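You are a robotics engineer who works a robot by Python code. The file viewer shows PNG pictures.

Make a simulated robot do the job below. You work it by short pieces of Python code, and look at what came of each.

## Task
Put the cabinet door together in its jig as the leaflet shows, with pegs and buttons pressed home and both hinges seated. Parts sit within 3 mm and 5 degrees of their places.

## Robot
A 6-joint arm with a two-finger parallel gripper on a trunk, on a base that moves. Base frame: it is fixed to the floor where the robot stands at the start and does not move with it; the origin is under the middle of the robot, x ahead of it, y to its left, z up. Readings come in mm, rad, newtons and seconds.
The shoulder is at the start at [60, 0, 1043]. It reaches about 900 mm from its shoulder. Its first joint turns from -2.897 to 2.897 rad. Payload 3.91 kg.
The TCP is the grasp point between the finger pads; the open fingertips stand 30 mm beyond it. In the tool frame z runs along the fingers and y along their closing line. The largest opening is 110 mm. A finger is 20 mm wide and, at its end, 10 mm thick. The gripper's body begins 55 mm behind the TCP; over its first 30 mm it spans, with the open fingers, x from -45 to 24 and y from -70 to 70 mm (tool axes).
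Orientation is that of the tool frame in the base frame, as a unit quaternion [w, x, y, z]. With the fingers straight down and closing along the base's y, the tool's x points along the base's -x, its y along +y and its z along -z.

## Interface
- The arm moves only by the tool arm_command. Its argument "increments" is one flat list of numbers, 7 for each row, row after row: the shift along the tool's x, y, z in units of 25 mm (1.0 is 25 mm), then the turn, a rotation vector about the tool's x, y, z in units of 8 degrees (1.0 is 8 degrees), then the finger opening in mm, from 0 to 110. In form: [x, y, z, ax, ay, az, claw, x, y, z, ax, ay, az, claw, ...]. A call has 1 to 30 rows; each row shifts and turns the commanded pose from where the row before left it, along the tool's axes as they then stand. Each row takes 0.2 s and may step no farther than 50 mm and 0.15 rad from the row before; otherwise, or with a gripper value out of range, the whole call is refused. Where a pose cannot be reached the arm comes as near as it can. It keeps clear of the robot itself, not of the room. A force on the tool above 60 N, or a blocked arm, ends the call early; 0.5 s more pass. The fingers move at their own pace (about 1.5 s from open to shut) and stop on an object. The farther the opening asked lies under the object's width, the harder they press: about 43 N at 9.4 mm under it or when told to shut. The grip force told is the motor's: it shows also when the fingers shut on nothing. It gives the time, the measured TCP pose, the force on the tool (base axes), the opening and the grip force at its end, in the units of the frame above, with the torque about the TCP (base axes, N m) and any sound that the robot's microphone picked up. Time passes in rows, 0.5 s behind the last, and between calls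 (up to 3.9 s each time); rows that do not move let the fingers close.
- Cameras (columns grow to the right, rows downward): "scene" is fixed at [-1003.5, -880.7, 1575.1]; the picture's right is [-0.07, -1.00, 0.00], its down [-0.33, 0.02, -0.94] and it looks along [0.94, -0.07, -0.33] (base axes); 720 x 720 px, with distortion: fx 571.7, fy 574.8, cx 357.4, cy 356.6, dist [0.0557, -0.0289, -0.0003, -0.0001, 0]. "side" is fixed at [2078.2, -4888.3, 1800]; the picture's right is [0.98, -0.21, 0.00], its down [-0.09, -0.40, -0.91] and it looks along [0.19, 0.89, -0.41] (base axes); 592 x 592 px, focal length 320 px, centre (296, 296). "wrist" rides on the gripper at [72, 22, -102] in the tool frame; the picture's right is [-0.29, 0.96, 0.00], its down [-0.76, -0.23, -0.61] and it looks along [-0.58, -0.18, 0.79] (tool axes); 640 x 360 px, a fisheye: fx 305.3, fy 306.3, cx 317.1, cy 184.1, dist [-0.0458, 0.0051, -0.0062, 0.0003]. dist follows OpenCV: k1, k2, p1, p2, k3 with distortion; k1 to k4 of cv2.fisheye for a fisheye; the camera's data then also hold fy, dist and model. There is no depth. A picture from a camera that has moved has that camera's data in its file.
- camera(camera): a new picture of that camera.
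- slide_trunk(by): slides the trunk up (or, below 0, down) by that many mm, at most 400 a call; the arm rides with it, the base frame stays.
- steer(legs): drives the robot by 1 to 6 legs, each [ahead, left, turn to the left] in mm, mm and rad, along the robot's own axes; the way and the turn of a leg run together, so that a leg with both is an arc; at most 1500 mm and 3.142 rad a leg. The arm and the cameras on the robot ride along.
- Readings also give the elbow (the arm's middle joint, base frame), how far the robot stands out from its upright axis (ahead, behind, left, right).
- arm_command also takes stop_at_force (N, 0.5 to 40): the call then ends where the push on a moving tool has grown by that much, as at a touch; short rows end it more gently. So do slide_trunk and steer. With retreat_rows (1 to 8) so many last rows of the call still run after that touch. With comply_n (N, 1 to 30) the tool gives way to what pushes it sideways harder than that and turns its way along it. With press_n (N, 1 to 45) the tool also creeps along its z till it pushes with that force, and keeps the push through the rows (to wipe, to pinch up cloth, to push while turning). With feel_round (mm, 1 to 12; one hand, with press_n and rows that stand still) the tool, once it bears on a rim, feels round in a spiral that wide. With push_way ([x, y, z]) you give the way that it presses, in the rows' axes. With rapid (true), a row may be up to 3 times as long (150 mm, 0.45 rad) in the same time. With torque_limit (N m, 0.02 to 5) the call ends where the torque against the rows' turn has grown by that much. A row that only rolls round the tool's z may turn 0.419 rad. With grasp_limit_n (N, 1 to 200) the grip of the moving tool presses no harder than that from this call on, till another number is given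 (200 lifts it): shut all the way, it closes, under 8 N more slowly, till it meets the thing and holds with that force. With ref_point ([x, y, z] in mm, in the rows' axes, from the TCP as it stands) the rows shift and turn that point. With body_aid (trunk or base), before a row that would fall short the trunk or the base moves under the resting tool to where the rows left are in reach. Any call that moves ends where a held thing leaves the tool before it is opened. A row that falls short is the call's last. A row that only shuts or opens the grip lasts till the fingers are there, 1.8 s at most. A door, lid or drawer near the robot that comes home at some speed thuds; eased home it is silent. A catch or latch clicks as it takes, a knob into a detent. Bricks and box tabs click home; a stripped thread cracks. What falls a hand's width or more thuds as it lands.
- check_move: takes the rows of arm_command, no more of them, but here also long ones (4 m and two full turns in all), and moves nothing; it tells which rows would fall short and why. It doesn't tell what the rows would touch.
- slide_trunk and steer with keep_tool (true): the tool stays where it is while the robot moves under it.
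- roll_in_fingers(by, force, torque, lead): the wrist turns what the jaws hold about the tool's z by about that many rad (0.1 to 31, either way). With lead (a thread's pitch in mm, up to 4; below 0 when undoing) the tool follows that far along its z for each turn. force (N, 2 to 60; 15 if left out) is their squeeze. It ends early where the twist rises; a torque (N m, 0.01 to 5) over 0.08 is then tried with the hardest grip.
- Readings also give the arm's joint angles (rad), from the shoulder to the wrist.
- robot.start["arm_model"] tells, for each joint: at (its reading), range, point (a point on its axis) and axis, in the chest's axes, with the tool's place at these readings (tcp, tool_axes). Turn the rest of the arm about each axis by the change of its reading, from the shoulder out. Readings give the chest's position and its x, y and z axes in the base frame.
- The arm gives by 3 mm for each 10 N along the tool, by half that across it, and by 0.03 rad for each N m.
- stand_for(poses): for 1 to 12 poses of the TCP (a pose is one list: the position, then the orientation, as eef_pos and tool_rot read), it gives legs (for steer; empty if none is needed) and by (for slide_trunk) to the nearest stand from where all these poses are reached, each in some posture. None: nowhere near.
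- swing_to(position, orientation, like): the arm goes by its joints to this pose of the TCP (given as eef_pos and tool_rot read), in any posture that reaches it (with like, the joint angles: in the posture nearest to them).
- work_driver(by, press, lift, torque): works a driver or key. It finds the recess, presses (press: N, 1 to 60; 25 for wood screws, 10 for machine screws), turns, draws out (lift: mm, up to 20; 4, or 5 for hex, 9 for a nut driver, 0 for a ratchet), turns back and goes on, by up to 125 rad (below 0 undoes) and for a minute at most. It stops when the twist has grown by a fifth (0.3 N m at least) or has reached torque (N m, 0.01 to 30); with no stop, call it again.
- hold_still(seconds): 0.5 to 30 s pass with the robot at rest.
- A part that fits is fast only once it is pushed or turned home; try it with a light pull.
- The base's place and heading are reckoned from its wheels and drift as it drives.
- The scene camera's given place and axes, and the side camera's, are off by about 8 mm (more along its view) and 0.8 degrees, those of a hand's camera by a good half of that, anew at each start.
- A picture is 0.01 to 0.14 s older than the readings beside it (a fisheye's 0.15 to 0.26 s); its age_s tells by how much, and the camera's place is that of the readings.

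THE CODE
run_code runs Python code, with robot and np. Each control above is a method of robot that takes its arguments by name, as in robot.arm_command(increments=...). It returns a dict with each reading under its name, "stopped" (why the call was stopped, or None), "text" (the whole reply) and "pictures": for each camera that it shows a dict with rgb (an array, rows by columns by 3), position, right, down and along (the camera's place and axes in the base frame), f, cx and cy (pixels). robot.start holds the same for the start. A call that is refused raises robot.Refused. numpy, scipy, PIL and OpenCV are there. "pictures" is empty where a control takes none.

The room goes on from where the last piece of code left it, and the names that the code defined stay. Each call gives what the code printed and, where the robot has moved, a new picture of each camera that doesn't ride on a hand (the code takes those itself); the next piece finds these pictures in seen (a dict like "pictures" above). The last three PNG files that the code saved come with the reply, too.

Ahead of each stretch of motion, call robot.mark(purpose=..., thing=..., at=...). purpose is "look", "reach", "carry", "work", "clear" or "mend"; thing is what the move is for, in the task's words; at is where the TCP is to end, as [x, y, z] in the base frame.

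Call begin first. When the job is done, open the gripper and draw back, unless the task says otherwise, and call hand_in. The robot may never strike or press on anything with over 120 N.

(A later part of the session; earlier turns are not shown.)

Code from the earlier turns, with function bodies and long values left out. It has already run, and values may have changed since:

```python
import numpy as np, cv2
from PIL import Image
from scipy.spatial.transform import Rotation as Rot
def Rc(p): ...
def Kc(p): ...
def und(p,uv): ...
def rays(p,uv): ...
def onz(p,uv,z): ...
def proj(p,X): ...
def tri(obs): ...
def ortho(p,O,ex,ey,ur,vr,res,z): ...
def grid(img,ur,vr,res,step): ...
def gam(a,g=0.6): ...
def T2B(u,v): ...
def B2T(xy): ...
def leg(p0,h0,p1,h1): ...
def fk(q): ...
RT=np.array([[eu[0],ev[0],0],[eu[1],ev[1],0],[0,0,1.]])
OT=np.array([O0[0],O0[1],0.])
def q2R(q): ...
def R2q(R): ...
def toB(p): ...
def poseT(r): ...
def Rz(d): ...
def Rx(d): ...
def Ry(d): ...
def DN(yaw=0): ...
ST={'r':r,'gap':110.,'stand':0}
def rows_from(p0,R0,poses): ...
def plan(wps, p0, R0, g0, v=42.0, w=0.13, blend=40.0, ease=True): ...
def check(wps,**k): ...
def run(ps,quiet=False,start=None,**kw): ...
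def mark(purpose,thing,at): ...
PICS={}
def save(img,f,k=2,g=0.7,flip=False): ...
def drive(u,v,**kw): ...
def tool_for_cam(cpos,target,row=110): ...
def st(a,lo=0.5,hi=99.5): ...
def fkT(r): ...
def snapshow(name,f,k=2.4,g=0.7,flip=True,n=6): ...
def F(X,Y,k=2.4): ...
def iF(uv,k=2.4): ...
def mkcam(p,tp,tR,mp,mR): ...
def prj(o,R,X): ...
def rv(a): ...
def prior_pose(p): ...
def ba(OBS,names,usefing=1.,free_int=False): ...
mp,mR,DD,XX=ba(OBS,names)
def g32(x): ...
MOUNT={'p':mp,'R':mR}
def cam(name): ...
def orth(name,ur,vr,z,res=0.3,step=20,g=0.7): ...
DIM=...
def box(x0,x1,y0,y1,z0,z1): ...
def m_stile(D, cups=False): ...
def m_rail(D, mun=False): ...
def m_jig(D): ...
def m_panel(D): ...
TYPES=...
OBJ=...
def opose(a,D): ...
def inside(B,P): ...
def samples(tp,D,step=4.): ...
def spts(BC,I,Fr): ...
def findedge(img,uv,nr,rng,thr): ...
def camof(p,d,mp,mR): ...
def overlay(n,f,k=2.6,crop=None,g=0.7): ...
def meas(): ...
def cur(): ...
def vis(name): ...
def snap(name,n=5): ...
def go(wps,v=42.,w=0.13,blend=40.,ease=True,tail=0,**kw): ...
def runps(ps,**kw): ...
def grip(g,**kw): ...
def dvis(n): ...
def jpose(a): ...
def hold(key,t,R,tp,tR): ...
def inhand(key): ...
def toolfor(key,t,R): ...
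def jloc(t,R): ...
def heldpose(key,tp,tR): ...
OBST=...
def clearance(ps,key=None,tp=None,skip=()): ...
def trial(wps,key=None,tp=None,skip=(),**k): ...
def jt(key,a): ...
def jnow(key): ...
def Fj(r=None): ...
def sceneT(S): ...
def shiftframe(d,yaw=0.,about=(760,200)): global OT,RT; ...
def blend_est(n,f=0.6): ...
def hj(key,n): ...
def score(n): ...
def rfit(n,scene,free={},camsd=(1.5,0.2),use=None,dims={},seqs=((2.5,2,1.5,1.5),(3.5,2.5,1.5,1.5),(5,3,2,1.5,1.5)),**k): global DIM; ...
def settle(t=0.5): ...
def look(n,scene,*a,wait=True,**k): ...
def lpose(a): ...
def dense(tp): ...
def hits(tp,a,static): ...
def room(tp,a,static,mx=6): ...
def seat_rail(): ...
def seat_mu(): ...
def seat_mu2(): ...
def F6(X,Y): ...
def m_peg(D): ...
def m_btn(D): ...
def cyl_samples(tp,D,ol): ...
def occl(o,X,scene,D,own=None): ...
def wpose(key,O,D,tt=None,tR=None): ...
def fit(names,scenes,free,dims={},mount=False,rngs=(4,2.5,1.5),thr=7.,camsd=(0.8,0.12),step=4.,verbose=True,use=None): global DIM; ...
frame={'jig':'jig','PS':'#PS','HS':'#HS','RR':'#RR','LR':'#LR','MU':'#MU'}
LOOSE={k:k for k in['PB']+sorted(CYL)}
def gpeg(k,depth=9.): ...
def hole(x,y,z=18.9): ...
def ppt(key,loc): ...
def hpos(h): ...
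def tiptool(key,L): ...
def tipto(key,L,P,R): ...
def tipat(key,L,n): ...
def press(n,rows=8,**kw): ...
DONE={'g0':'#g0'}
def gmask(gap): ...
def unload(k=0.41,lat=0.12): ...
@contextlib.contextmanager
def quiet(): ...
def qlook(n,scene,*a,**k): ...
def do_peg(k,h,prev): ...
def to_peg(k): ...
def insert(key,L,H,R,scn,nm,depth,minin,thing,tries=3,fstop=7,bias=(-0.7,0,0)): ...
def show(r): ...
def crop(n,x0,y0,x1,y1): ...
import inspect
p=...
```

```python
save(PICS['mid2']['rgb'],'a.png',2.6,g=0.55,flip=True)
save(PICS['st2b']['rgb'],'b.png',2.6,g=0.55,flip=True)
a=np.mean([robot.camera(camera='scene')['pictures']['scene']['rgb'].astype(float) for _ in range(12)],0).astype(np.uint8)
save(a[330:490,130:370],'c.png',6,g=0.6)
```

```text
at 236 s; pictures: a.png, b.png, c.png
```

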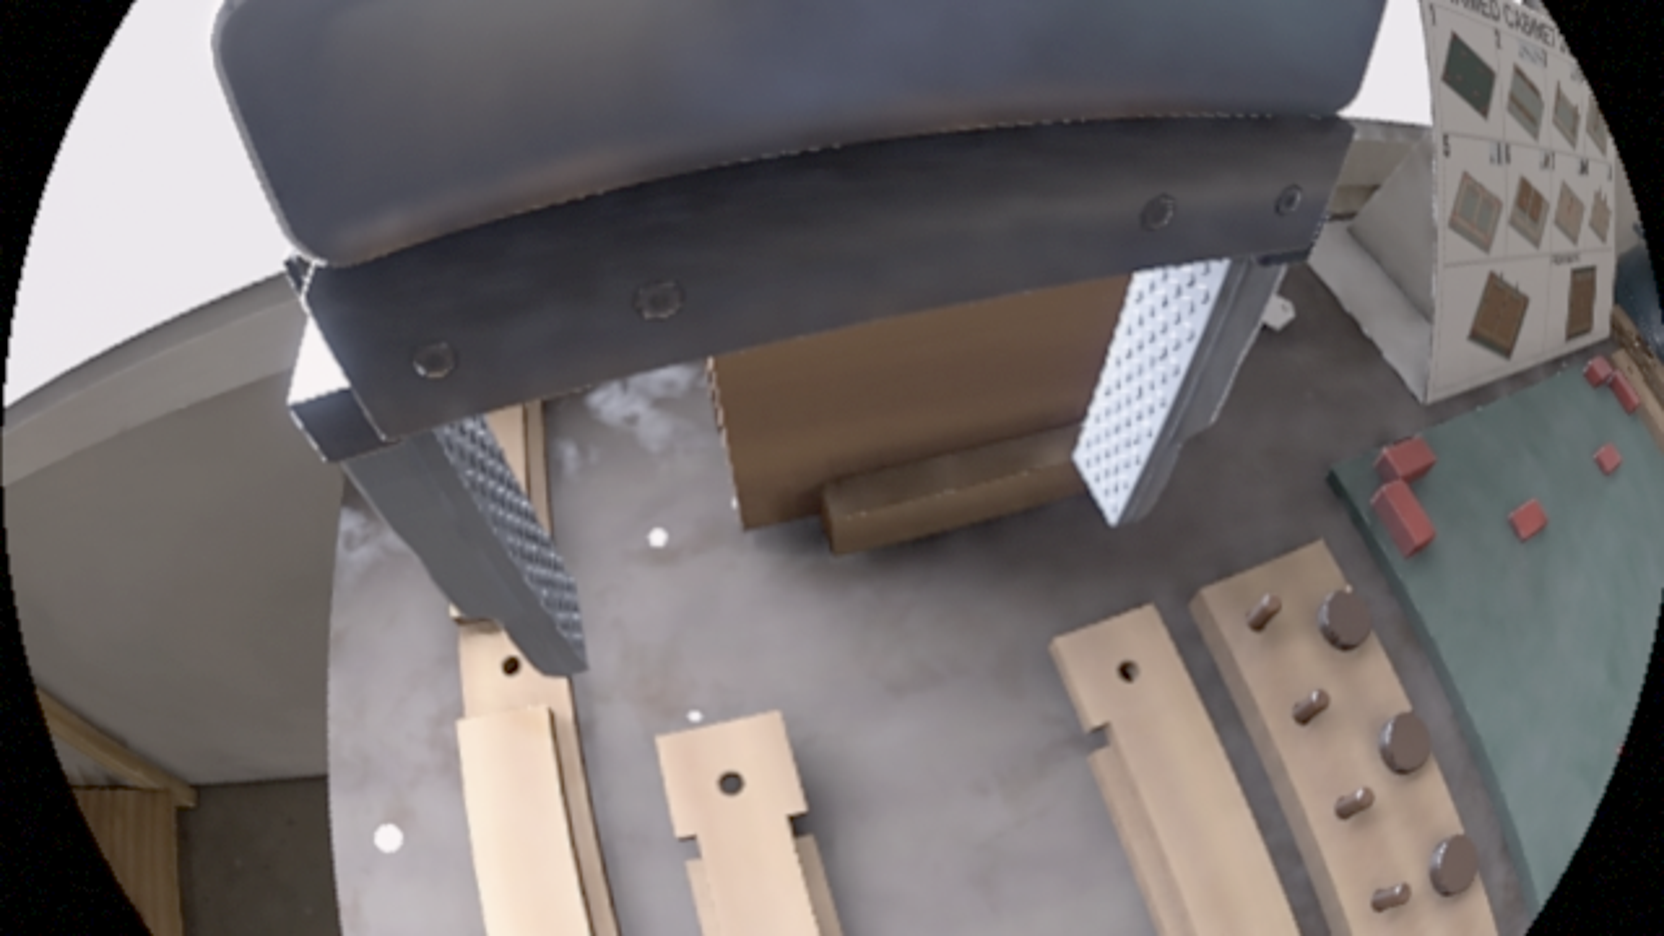

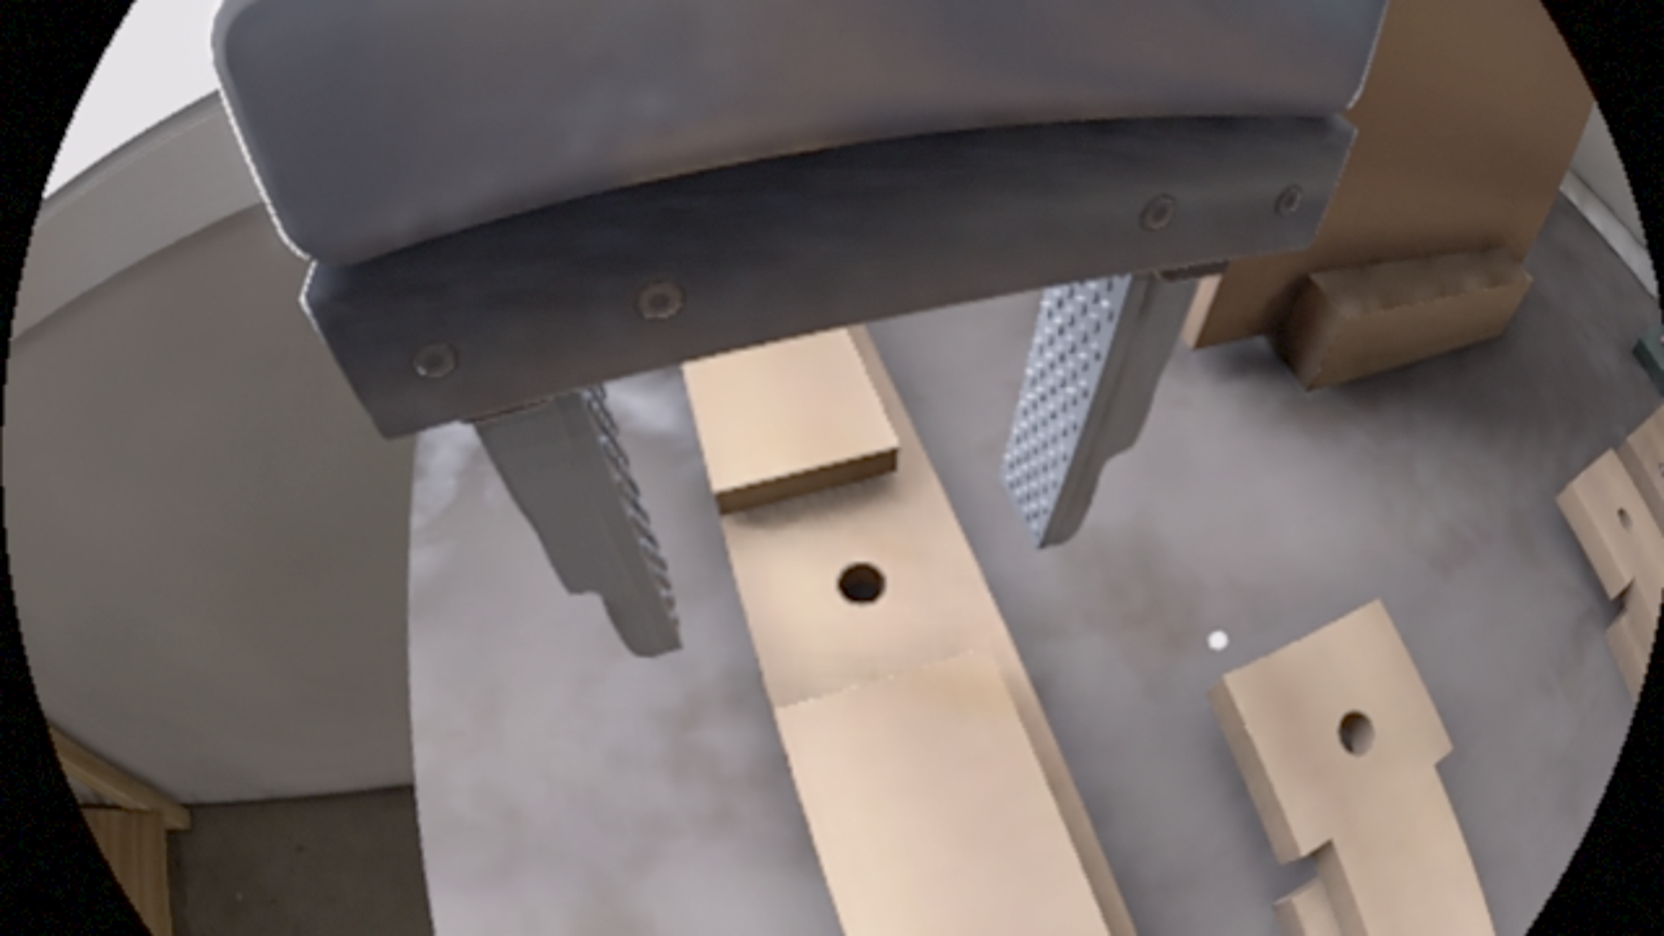

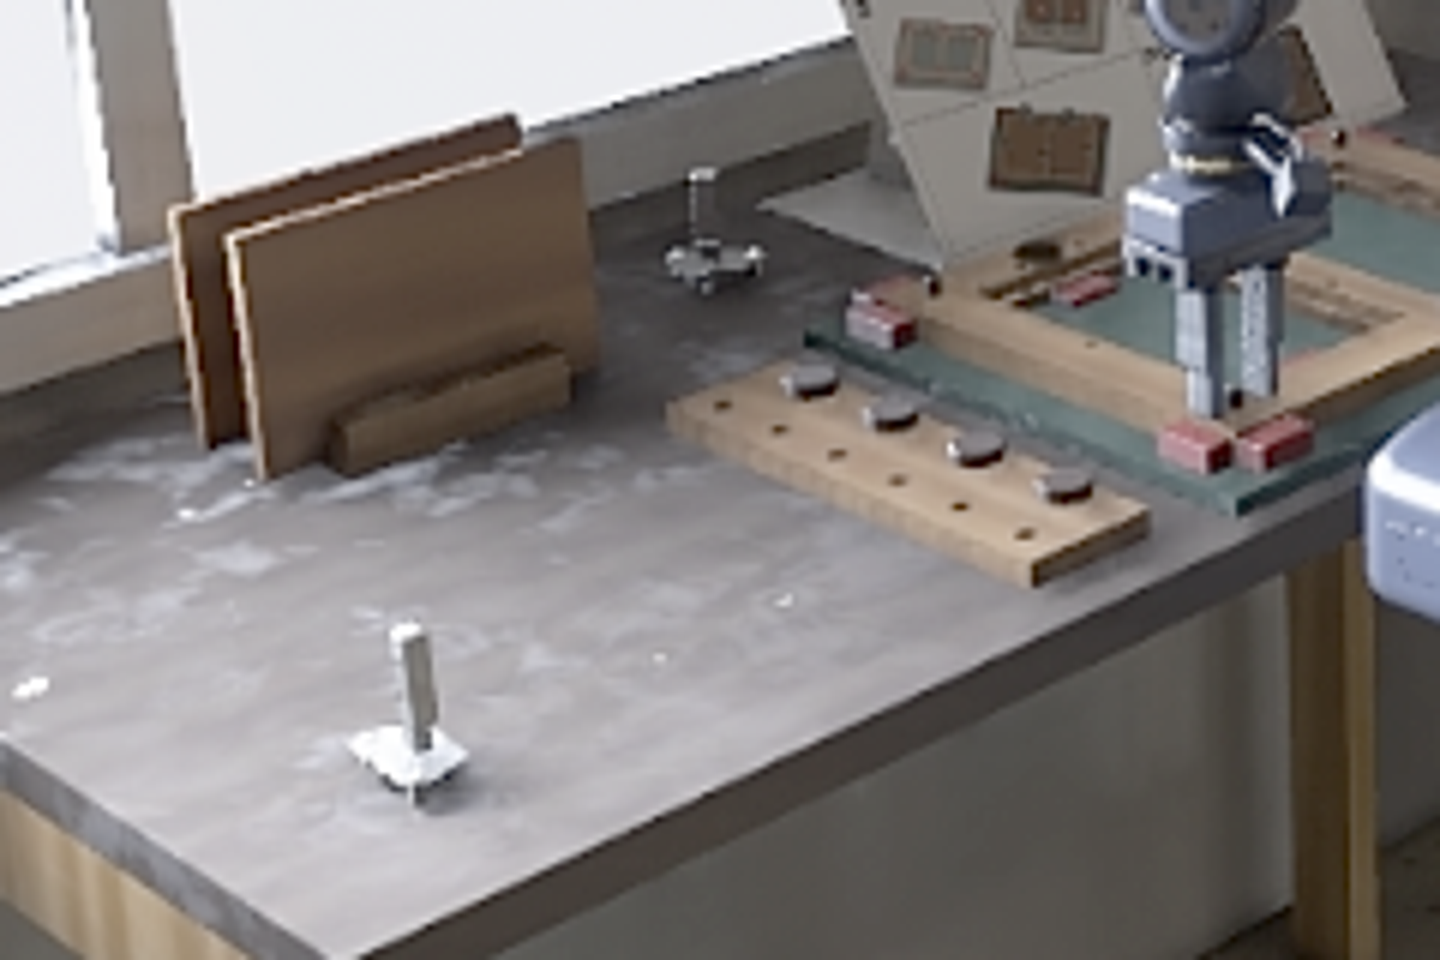

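```python
from scipy.optimize import least_squares
JI=[0,1,3,4,5,6]
def chestT(base=None,dz=0):
    r=ST['r'];CA=RT.T@np.array(r['chest axes']).T;c=RT.T@(np.array(r['chest position'])-OT)
    if base is not None: c=c+np.r_[np.array(base)-B2T(r['robot x, y, heading'][:2])[:2],dz]
    return c,CA
def ik(p,R,q0,base=None,dz=0):
    c,CA=chestT(base,dz);pl=CA.T@(np.array(p,float)-c);Rl=CA.T@R
    def res(x):
        q=np.zeros(7);q[JI]=x;t,Rr,_=fk(q);return np.r_[t-pl,200*Rot.from_matrix(Rr@Rl.T).as_rotvec()]
    o=least_squares(res,np.array(q0)[JI]);q=np.zeros(7);q[JI]=o.x
    return q,np.linalg.norm(o.fun),[c+CA@x for x in fk(q)[2]]
def ikpath(ps,base=None,dz=0,q0=None,every=1):
    q=np.array(ST['r']['joint angles']) if q0 is None else q0
    for i,a in enumerate(ps):
        qn,e,pts=ik(a[0],a[1],q,base,dz);dq=np.abs(qn-q).max();q=qn
        if i%every==0 or i==len(ps)-1 or e>1: print(i,np.round(a[0]),np.round(q[JI],2),'err',round(e,1),'dq',round(dq,2),'wrist',np.round(pts[5]),'elbow',np.round(pts[3]))
    return q
JY=OBJ['jig'][5]
def LAY(th,psi=0): return Rz(JY+psi)@Ry(-(90-th))@DN(0)
print(LAY(33),DN(89))
for base in [(450,-205),(400,-205),(480,-195)]:
    print(base)
    ikpath([((390,350,1070),DN(89)),((323,441,1040),DN(89)),((323,441,952),DN(89)),((324,501,1040),DN(89)),((324,501,952),DN(89)),((324,501,1000),DN(89)),((450,300,1050),DN(45)),((600,200,950),LAY(60,13)),((615,200,905),LAY(33)),((790,200,905),LAY(33)),((925,195,860),DN(0)),((565,515,900),DN(0)),((848,324,900),DN(0)),((90,105,900),DN(0))],base)
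```

```text
[[-0.02 -0.54  0.84]
 [-1.    0.01 -0.01]
 [ 0.   -0.84 -0.54]] [[ 1.   -0.02  0.  ]
 [-0.02 -1.    0.  ]
 [ 0.    0.   -1.  ]]
(450, -205)
0 [ 390  350 1070] [-0.11  0.58  1.18  0.    1.39 -1.44] err 0.0 dq 1.84 wrist [ 390.  350. 1275.] elbow [ 426.   27. 1365.]
1 [ 323  441 1040] [-0.21  0.89  0.73  0.    1.51 -1.35] err 0.0 dq 0.44 wrist [ 323.  441. 1245.] elbow [ 391.  114. 1295.]
2 [323 441 952] [-0.21  0.97  0.87  0.    1.3  -1.35] err 0.0 dq 0.21 wrist [ 323.  441. 1157.] elbow [ 388.  132. 1275.]
3 [ 324  501 1040] [-0.19  1.16  0.24  0.    1.74 -1.37] err 0.0 dq 0.63 wrist [ 324.  501. 1245.] elbow [ 386.  171. 1217.]
4 [324 501 952] [-0.19  1.18  0.47  0.    1.5  -1.37] err 0.0 dq 0.24 wrist [ 324.  501. 1157.] elbow [ 386.  174. 1211.]
5 [ 324  501 1000] [-0.19  1.15  0.37  0.    1.62 -1.37] err 0.0 dq 0.12 wrist [ 324.  501. 1205.] elbow [ 386.  170. 1219.]
6 [ 450  300 1050] [ 0.01  0.46  1.42  0.    1.27 -0.8 ] err 0.0 dq 1.05 wrist [ 450.  300. 1255.] elbow [ 447.  -12. 1384.]
7 [600 200 950] [ 0.16  0.41  1.97 -0.78  0.72  0.21] err 0.0 dq 1.01 wrist [ 500.  179. 1128.] elbow [ 465.  -31. 1390.]
8 [615 200 905] [-0.01  0.75  1.93 -1.27  1.07  1.04] err 0.0 dq 0.83 wrist [ 443.  203. 1017.] elbow [ 444.   80. 1331.]
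9 [790 200 905] [ 0.46  0.8   1.8  -1.6   0.86  0.9 ] err 0.0 dq 0.47 wrist [ 618.  203. 1017.] elbow [ 552.   70. 1319.]
10 [925 195 860] [ 0.95  1.06  0.99  0.    1.09 -0.95] err 0.0 dq 1.86 wrist [ 925.  195. 1065.] elbow [ 693.   31. 1247.]
11 [565 515 900] [ 0.18  1.28  0.4   0.    1.45 -0.18] err 0.0 dq 0.78 wrist [ 565.  515. 1105.] elbow [ 506.  190. 1175.]
12 [848 324 900] [ 0.71  1.09  0.8   0.    1.25 -0.71] err 0.0 dq 0.53 wrist [ 848.  324. 1105.] elbow [ 646.   89. 1239.]
13 [ 90 105 900] [-0.96  0.66  1.62  0.    0.85  0.96] err 0.0 dq 1.67 wrist [  90.  105. 1105.] elbow [ 281.  -29. 1348.]
(400, -205)
0 [ 390  350 1070] [-0.01  0.57  1.19  0.    1.39 -1.54] err 0.0 dq 1.94 wrist [ 390.  350. 1275.] elbow [ 394.   25. 1366.]
1 [ 323  441 1040] [-0.12  0.87  0.78  0.    1.49 -1.43] err 0.0 dq 0.4 wrist [ 323.  441. 1245.] elbow [ 364.  111. 1302.]
2 [323 441 952] [-0.12  0.94  0.92  0.    1.28 -1.43] err 0.0 dq 0.21 wrist [ 323.  441. 1157.] elbow [ 362.  130. 1281.]
3 [ 324  501 1040] [-0.11  1.11  0.33  0.    1.7  -1.44] err 0.0 dq 0.59 wrist [ 324.  501. 1245.] elbow [ 361.  166. 1231.]
4 [324 501 952] [-0.11  1.14  0.53  0.    1.47 -1.44] err 0.0 dq 0.23 wrist [ 324.  501. 1157.] elbow [ 361.  172. 1221.]
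5 [ 324  501 1000] [-0.11  1.12  0.44  0.    1.58 -1.44] err 0.0 dq 0.12 wrist [ 324.  501. 1205.] elbow [ 361.  167. 1230.]
6 [ 450  300 1050] [ 0.12  0.46  1.4   0.    1.27 -0.91] err 0.0 dq 0.96 wrist [ 450.  300. 1255.] elbow [ 412.  -10. 1382.]
7 [600 200 950] [ 0.31  0.43  1.93 -0.78  0.66  0.08] err 0.0 dq 0.99 wrist [ 500.  179. 1128.] elbow [ 434.  -27. 1387.]
8 [615 200 905] [ 0.13  0.75  1.92 -1.38  1.01  1.01] err 0.0 dq 0.93 wrist [ 443.  203. 1017.] elbow [ 426.   79. 1330.]
9 [790 200 905] [ 0.57  0.83  1.71 -1.65  0.8   0.84] err 0.0 dq 0.43 wrist [ 618.  203. 1017.] elbow [ 529.   64. 1311.]
10 [925 195 860] [ 1.    1.18  0.75  0.    1.21 -1.  ] err 0.0 dq 1.84 wrist [ 925.  195. 1065.] elbow [ 669.   31. 1211.]
11 [565 515 900] [ 0.25  1.34  0.29  0.    1.51 -0.25] err 0.0 dq 0.75 wrist [ 565.  515. 1105.] elbow [ 482.  192. 1155.]
12 [848 324 900] [ 0.77  1.2   0.57  0.    1.37 -0.77] err 0.0 dq 0.52 wrist [ 848.  324. 1105.] elbow [ 624.   92. 1203.]
13 [ 90 105 900] [-0.89  0.59  1.76  0.    0.79  0.89] err 0.0 dq 1.65 wrist [  90.  105. 1105.] elbow [ 258.  -33. 1363.]
(480, -195)
0 [ 390  350 1070] [-0.18  0.56  1.2   0.    1.38 -1.38] err 0.0 dq 1.78 wrist [ 390.  350. 1275.] elbow [ 446.   31. 1368.]
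1 [ 323  441 1040] [-0.26  0.88  0.75  0.    1.5  -1.29] err 0.0 dq 0.45 wrist [ 323.  441. 1245.] elbow [ 408.  119. 1297.]
2 [323 441 952] [-0.26  0.96  0.89  0.    1.3  -1.29] err 0.0 dq 0.21 wrist [ 323.  441. 1157.] elbow [ 404.  136. 1277.]
3 [ 324  501 1040] [-0.24  1.13  0.28  0.    1.72 -1.32] err 0.0 dq 0.6 wrist [ 324.  501. 1245.] elbow [ 402.  173. 1224.]
4 [324 501 952] [-0.24  1.16  0.5   0.    1.48 -1.32] err 0.0 dq 0.24 wrist [ 324.  501. 1157.] elbow [ 401.  178. 1216.]
5 [ 324  501 1000] [-0.24  1.13  0.4   0.    1.6  -1.32] err 0.0 dq 0.12 wrist [ 324.  501. 1205.] elbow [ 402.  173. 1224.]
6 [ 450  300 1050] [-0.06  0.43  1.45  0.    1.26 -0.73] err 0.0 dq 1.05 wrist [ 450.  300. 1255.] elbow [ 468.  -10. 1387.]
7 [600 200 950] [ 0.07  0.38  2.01 -0.77  0.76  0.29] err 0.0 dq 1.02 wrist [ 500.  179. 1128.] elbow [ 484.  -29. 1393.]
8 [615 200 905] [-0.1   0.74  1.96 -1.2   1.1   1.07] err 0.0 dq 0.78 wrist [ 443.  203. 1017.] elbow [ 454.   86. 1333.]
9 [790 200 905] [ 0.4   0.77  1.87 -1.59  0.89  0.96] err 0.0 dq 0.49 wrist [ 618.  203. 1017.] elbow [ 565.   79. 1326.]
10 [925 195 860] [ 0.94  0.99  1.14  0.    1.01 -0.94] err 0.0 dq 1.9 wrist [ 925.  195. 1065.] elbow [ 708.   36. 1268.]
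11 [565 515 900] [ 0.14  1.22  0.54  0.    1.38 -0.14] err 0.0 dq 0.8 wrist [ 565.  515. 1105.] elbow [ 521.  193. 1197.]
12 [848 324 900] [ 0.68  1.01  0.96  0.    1.18 -0.68] err 0.0 dq 0.55 wrist [ 848.  324. 1105.] elbow [ 660.   92. 1262.]
13 [ 90 105 900] [-1.02  0.7   1.55  0.    0.89  1.01] err 0.0 dq 1.7 wrist [  90.  105. 1105.] elbow [ 295.  -23. 1340.]
at 236 s; pictures: none, as the robot has not moved
```

```python
p0,R0=cur()
mark('clear','a peg',p0+[0,0,60])
r=robot.slide_trunk(by=60);ST['r']=r;ST['est']=None;show(r);print(meas(),r['chest position'])
b=B2T(r['robot x, y, heading'][:2]);print(b)
if meas()[0][2]>915:
    mark('reach','a panel',meas()[0]+[455-b[0],-202-b[1],0])
    drive(455,-202)
    settle();snap('q0');save(PICS['q0']['rgb'],'a.png',2.6,flip=True);print(meas())
```

```text
t 237.7 TCP [581.1  74.1 921.5] eul [-0.  -0.1 -1.1] F [-0.6  0.3  0.2] Tq [ 0.02  0.04 -0.04] gap 30.3 0.1 stop 
(array([581.08,  74.14, 921.5 ]), array([[-0.02, -1.  ,  0.  ],
       [-1.  ,  0.02, -0.  ],
       [ 0.  , -0.  , -1.  ]])) [558.3, -1203.1, 1103.6]
[ 686.73 -234.35]
t 239.4 TCP [356.  107.2 921.6] eul [-0.2  0.2 -1.3] F [-0.8 -0.5  0.2] Tq [-0.01 -0.    0.04] gap 30.3 0.1 stop 
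base [ 450.76 -204.36] -0.28900624693847093 1103.3
(array([353.69, 108.48, 921.9 ]), array([[-0.02, -1.  , -0.  ],
       [-1.  ,  0.02, -0.  ],
       [ 0.  ,  0.  , -1.  ]]))
at 240 s; pictures: scene, side, a.png
```

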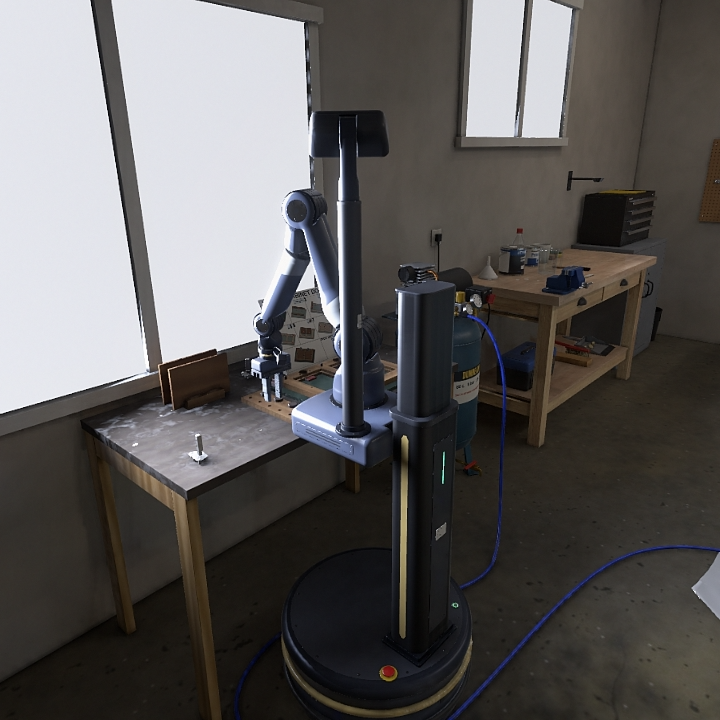

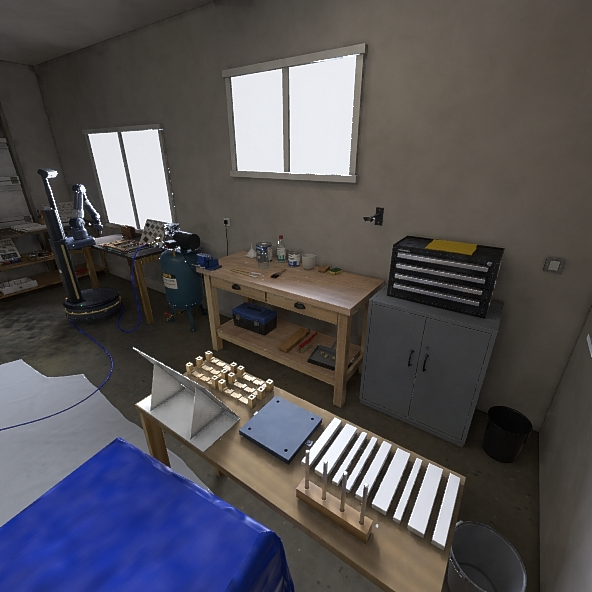

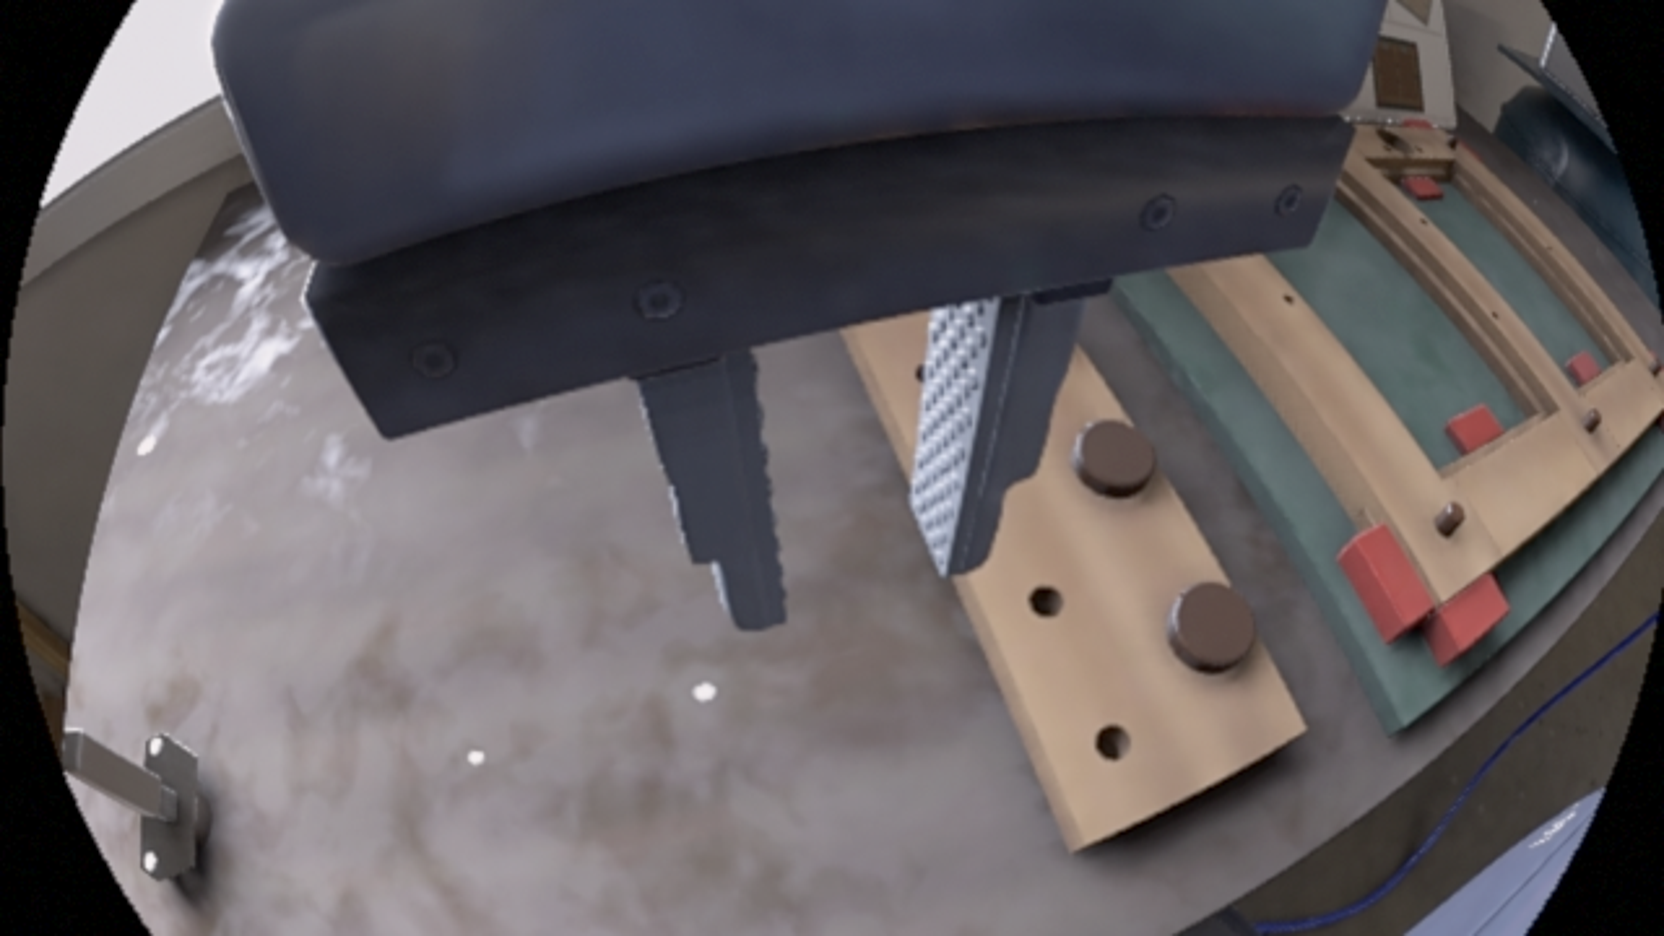

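```python
SC=lambda:{**frame,**LOOSE,**DONE}
look('q0',SC(),camsd=(5,0.3),new=False,seqs=((6,4,2.5,1.5,1.5),(4,2.5,1.5,1.5),(9,6,4,2.5,1.5,1.5)))
print(fkT(ST['r'])[0], PICS['q0']['prior'][0])
```

```text
q0 [-0.97  0.93  1.86  0.09 -0.02 -0.07] {'jig': 221, 'PS': 96, 'RR': 127, 'MU': 175, 'PB': 101, 'k2': 51, 'k3': 56, 'g4': 21, 'g5': 21}
rms 0.2676627314609631 score 0.498
vis [352.62 109.22 924.03] -est [-1.08  0.74  2.13] [ 0.09 -0.09 -0.11] q [-0.386, 0.48, 0.0, 2.182, 0.005, 0.482, 0.4]
[353.8  108.71 921.73] [353.58 108.29 922.17]
at 240 s; pictures: a.png
```

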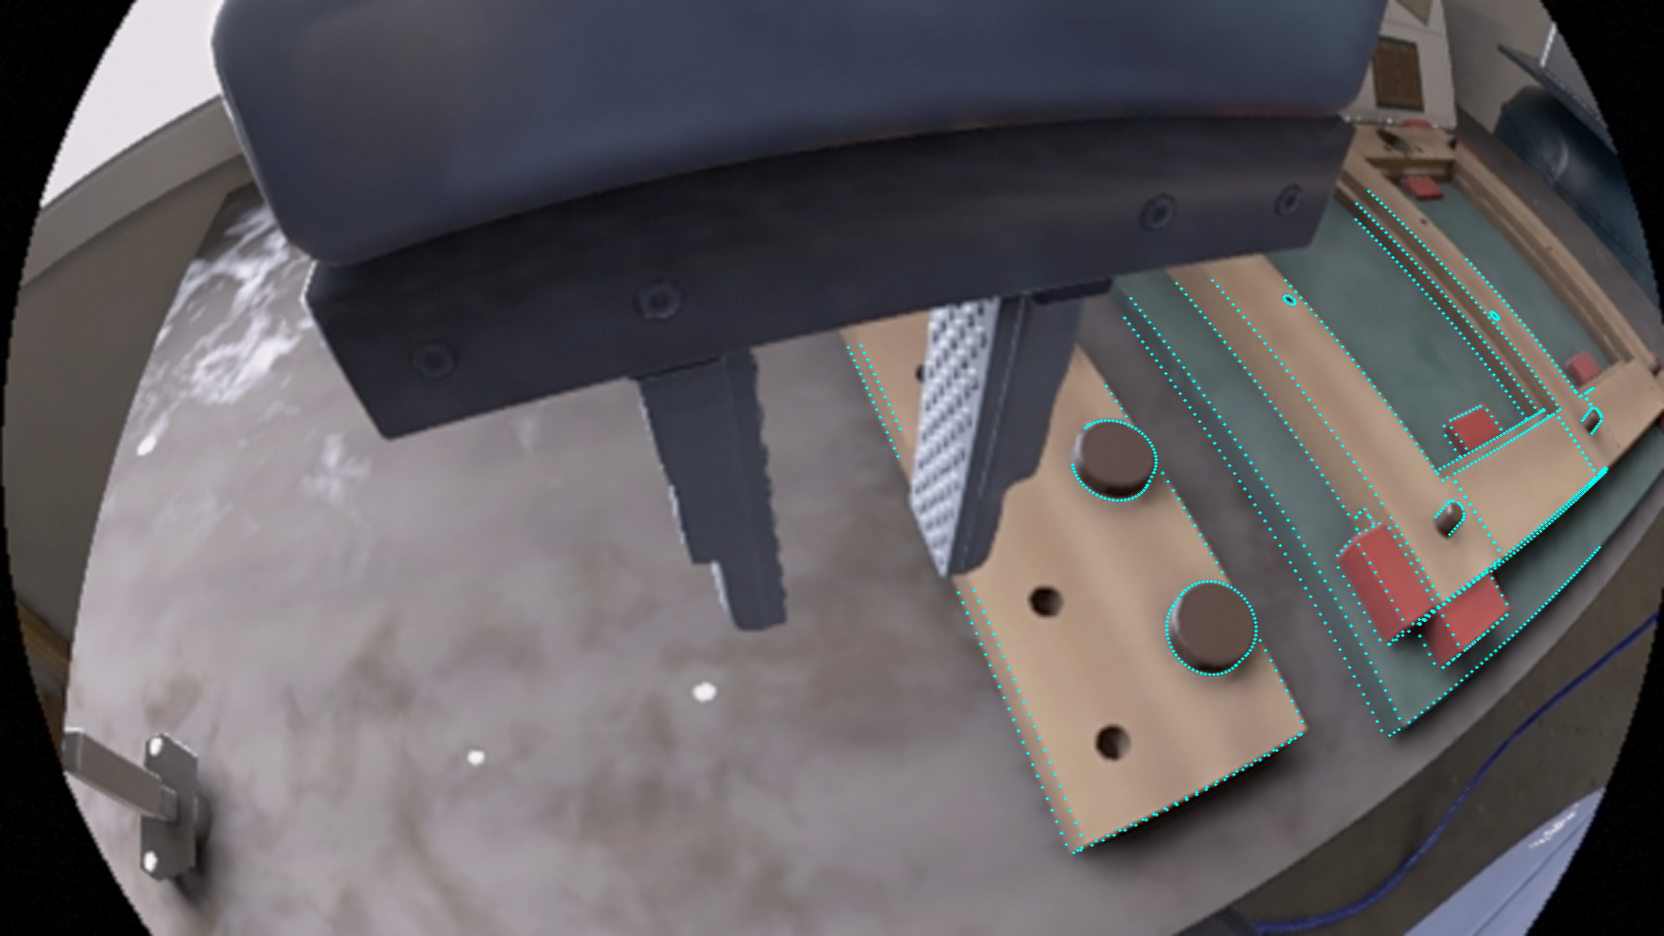

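```python
ST['est']=None
def m_stand(D): return [box(-D['PL']/2,D['PL']/2,-D['PT']/2,D['PT']/2,0,D['PW'])],[]
def m_rack(D): return [box(-D['rl']/2,D['rl']/2,-D['ry']-D['rw'],-D['ry'],0,D['rh']),box(-D['rl']/2,D['rl']/2,D['ry'],D['rs']-D['ry'],0,D['rh']),box(-D['rl']/2,D['rl']/2,D['rs']+D['ry'],D['rs']+D['ry']+D['rw'],0,D['rh'])],[]
DIM.update(rl=140.,ry=5.,rw=18.,rh=30.,rs=60.)
TYPES['P1']=m_stand;TYPES['P2']=m_stand;TYPES['RK']=m_rack;TYPES['Q1']=m_panel;TYPES['Q2']=m_panel
OBJ['P1']=[323,445,3,0,0,-1];OBJ['P2']=[324,505,3,0,0,-1];OBJ['RK']=[323,445,0,0,0,-1]
def seeable(p,R,gap,pts):
    o=p+R@MOUNT['p'];Rc_=R@MOUNT['R'];mk=gmask(gap);out=[]
    for X in pts:
        uv=prj(o,Rc_,X)[0];ok=0<uv[0]<639 and 0<uv[1]<359 and mk[int(uv[1]),int(uv[0])]>0;out.append((int(uv[0]),int(uv[1]),bool(ok)))
    return out
C=[ppt(k,[s*107,0,z]) for k in('P1','P2') for z in(139,0) for s in(1,-1)]
for p in [(385,400,1075),(385,370,1075),(380,350,1090),(375,420,1080),(370,380,1090),(323,445,1040),(323,445,1020),(323,445,1000)]:
    print(p,seeable(np.array(p,float),DN(89),40,C))
```

```text
(385, 400, 1075) [(244, 49, True), (321, 232, False), (269, 26, True), (319, 163, True), (183, 75, True), (272, 241, False), (225, 43, True), (282, 173, False)]
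(385, 370, 1075) [(212, 63, True), (296, 237, False), (246, 34, True), (300, 169, True), (158, 89, True), (250, 246, False), (205, 52, True), (264, 178, False)]
(380, 350, 1090) [(196, 62, True), (280, 229, True), (234, 35, True), (288, 164, True), (148, 87, True), (237, 237, False), (195, 52, True), (253, 173, False)]
(375, 420, 1080) [(264, 28, True), (335, 219, True), (282, 13, True), (330, 153, True), (199, 55, True), (285, 230, True), (237, 29, True), (292, 163, True)]
(370, 380, 1090) [(221, 39, True), (300, 217, True), (252, 20, True), (304, 154, True), (166, 65, True), (254, 227, False), (211, 37, True), (267, 163, False)]
(323, 445, 1040) [(263, -42, False), (348, 204, True), (284, -31, False), (338, 131, True), (182, -6, False), (286, 218, True), (232, -12, False), (294, 143, True)]
(323, 445, 1020) [(258, -45, False), (350, 219, True), (282, -32, False), (339, 139, True), (170, -4, False), (284, 234, False), (228, -11, False), (293, 151, True)]
(323, 445, 1000) [(251, -49, False), (352, 237, False), (280, -33, False), (341, 147, True), (156, -2, False), (283, 251, False), (222, -11, False), (292, 160, True)]
at 240 s; pictures: none, as the robot has not moved
```

```python
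OBST['pegs']=(395,492,35,345,790,824)
wps=[((372,412,1075),DN(89),40)]
trial(wps)
mark('reach','a panel',(323,445,952))
go(wps)
settle();snap('q1');save(PICS['q1']['rgb'],'a.png',2.6,g=0.6,flip=True);print(meas(),ST['r']['chest position'])
```

```text
clearance {'panels': (86, 10), 'hingeA': (175, 0), 'hingeB': (206, 11), 'pegs': (75, 0), 'chest': (88, 0), 'armbase': (92, 0), 'leaflet': (260, 13)}
14 every row is in reach
t 243.8 TCP [ 373.5  411.2 1074.7] eul [ 0.   0.  88.7] F [ 0.6 -0.8  0.9] Tq [ 0.    0.   -0.04] gap 40.4 0.0 stop 
   meas-target [ 1.52 -0.85 -0.3 ] [ 0.    0.   -0.27] rows 14
(array([ 373.31,  411.08, 1074.7 ]), array([[ 1.  , -0.02,  0.  ],
       [-0.02, -1.  ,  0.  ],
       [ 0.  ,  0.  , -1.  ]])) [422.3, -1015.1, 1102.4]
at 244 s; pictures: scene, side, a.png
```

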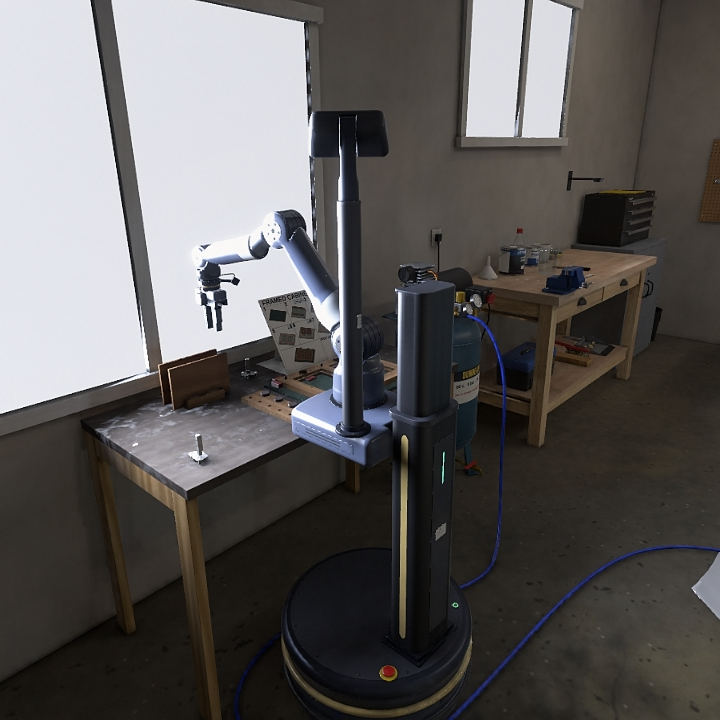

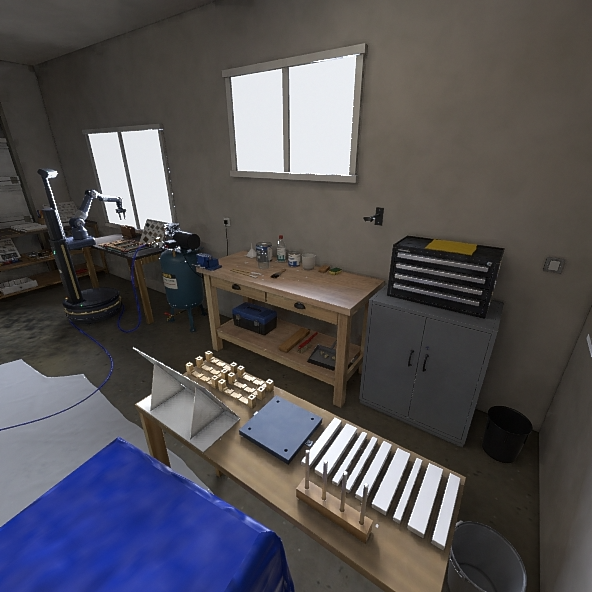

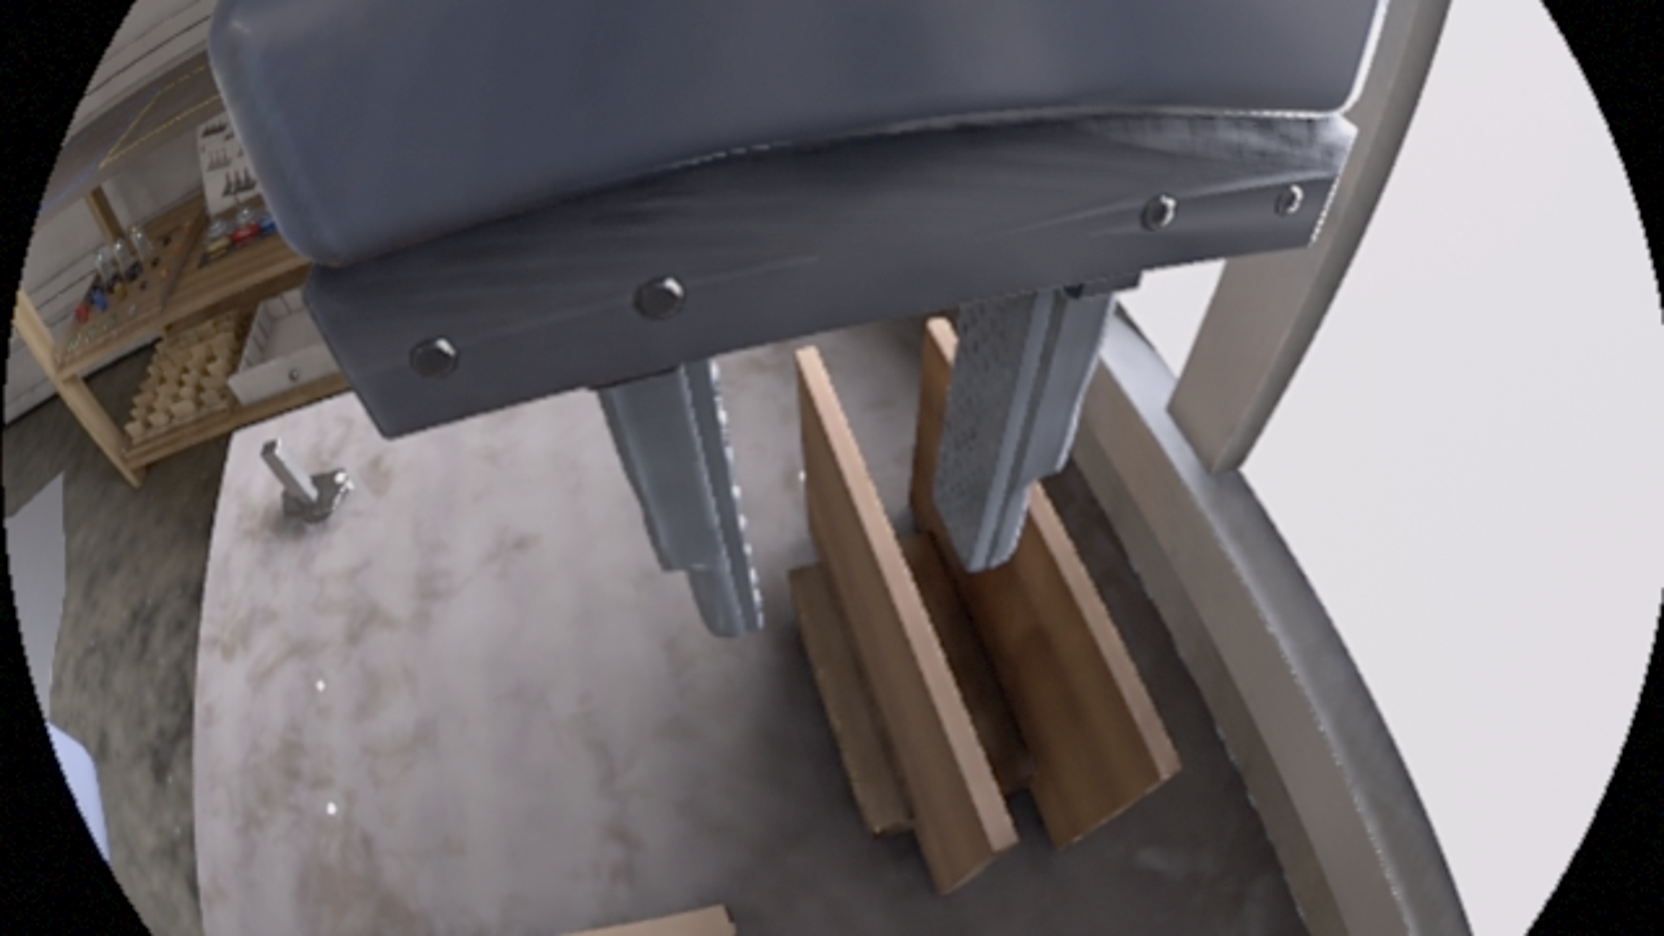

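```python
c=cam('q1')
for nm,uv,z in [('P1 far top front',(795,352),940),('P1 far top back',(814,347),940),('P1 near top front',(996,852),940),('P1 near top back',(1018,842),940),('P1 near bot',(946,894),798.4),('P1 far bot',(808,522),798.4),('P2 far top f',(927,321),940),('P2 far top b',(947,317),940),('P2 near top f',(1166,778),940),('P2 near top b',(1181,768),940),('P2 near bot',(1062,850),798.4),('P2 far bot',(909,497),798.4),('rack far',(789,572),828.4),('rack near',(876,838),828.4)]:
    print(nm,onz(c,F6(*uv),z))
print(tri([(c,F6(808,522)),(cam('mid2'),F6(744,529)),(cam('st2b'),F6(1196,348))]))
print(tri([(c,F6(789,572)),(cam('mid2'),F6(834,520)),(cam('st2b'),F6(1327,314))]))
```

```text
P1 far top front [[212.61 441.45 940.  ]]
P1 far top back [[212.33 450.06 940.  ]]
P1 near top front [[428.83 439.83 940.  ]]
P1 near top back [[428.47 447.34 940.  ]]
P1 near bot [[429.03 442.13 798.4 ]]
P1 far bot [[208.04 443.48 798.4 ]]
P2 far top f [[212.21 502.87 940.  ]]
P2 far top b [[212.44 512.62 940.  ]]
P2 near top f [[429.5  501.33 940.  ]]
P2 near top b [[428.76 507.88 940.  ]]
P2 near bot [[430.27 502.69 798.4 ]]
P2 far bot [[210.22 504.64 798.4 ]]
rack far [[252.64 420.87 828.4 ]]
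rack near [[395.04 417.75 828.4 ]]
(array([215.34, 441.17, 807.65]), [1.5, 1.25, 1.22])
(array([251.96, 423.29, 826.34]), [2.26, 2.16, 3.28])
at 244 s; pictures: none, as the robot has not moved
```

```python
OBJ['P1']=[321,445,0,0,0,-0.6];OBJ['P2']=[321.5,506,0,0,0,-0.6];OBJ['RK']=[323,445,0,0,0,-0.9];DIM.update(PL=215.,PW=140.,PT=8.,rs=61.,rw=20.)
RKS={'P1':'P1','P2':'P2','RK':'RK'}
print(DD['mid2'],DD['st2b'])
sv={n:DD[n].copy() for n in('mid2','st2b')}
names=['q1','mid2','st2b']
for n in names: PICS[n]['camsd']=(1.0,0.12)
fit(names,{'q1':{**RKS,'PB':'PB'},'mid2':{**RKS,'PB':'PB','jig':'jig'},'st2b':{**RKS}},{'P1':(3,3,0,1,0,1),'P2':(3,3,0,1,0,1),'RK':(3,0.01,0,0,0,0.5)},dims=dict(PL=2,PW=3,PT=1,rl=3,rw=3,rh=3),rngs=(5,4,3,2,1.5,1.5))
overlay('q1','a.png',4.5,crop=(260,100,500,360),g=0.55);overlay('mid2','b.png',4.5,crop=(240,80,560,260),g=0.55);overlay('st2b','c.png',5,crop=(420,0,640,180),g=0.55)
```

```text
[0.39 0.32 0.34 0.03 0.03 0.04] [ 0.04  0.31 -0.58  0.09  0.16  0.04]
P1 [323.18 443.84   0.     0.     0.    -0.68] sd [0.75 0.59 0.   0.25 0.   0.13]
P2 [322.79 504.52   0.     0.25   0.    -0.62] sd [0.81 0.74 0.   0.39 0.   0.2 ]
RK [323.22 445.     0.     0.     0.    -0.96] sd [0.72 0.01 0.   0.   0.   0.3 ]
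{'PL': (213.8, 1.36), 'PW': (143.61, 1.7), 'PT': (8.56, 0.15), 'rl': (139.96, 1.17), 'rw': (20.68, 0.51), 'rh': (31.77, 0.63)}
q1 [ 0.25 -0.31 -0.44 -0.03 -0.03 -0.02] {'P1': 152, 'P2': 96, 'RK': 31, 'PB': 15}
mid2 [ 0.15  0.23  0.28  0.03 -0.01  0.05] {'P1': 55, 'P2': 23, 'RK': 41, 'PB': 145}
st2b [0.   0.17 0.01 0.   0.   0.01] {'P1': 4, 'RK': 41}
rms 0.1854366630700958
at 244 s; pictures: a.png, b.png, c.png
```

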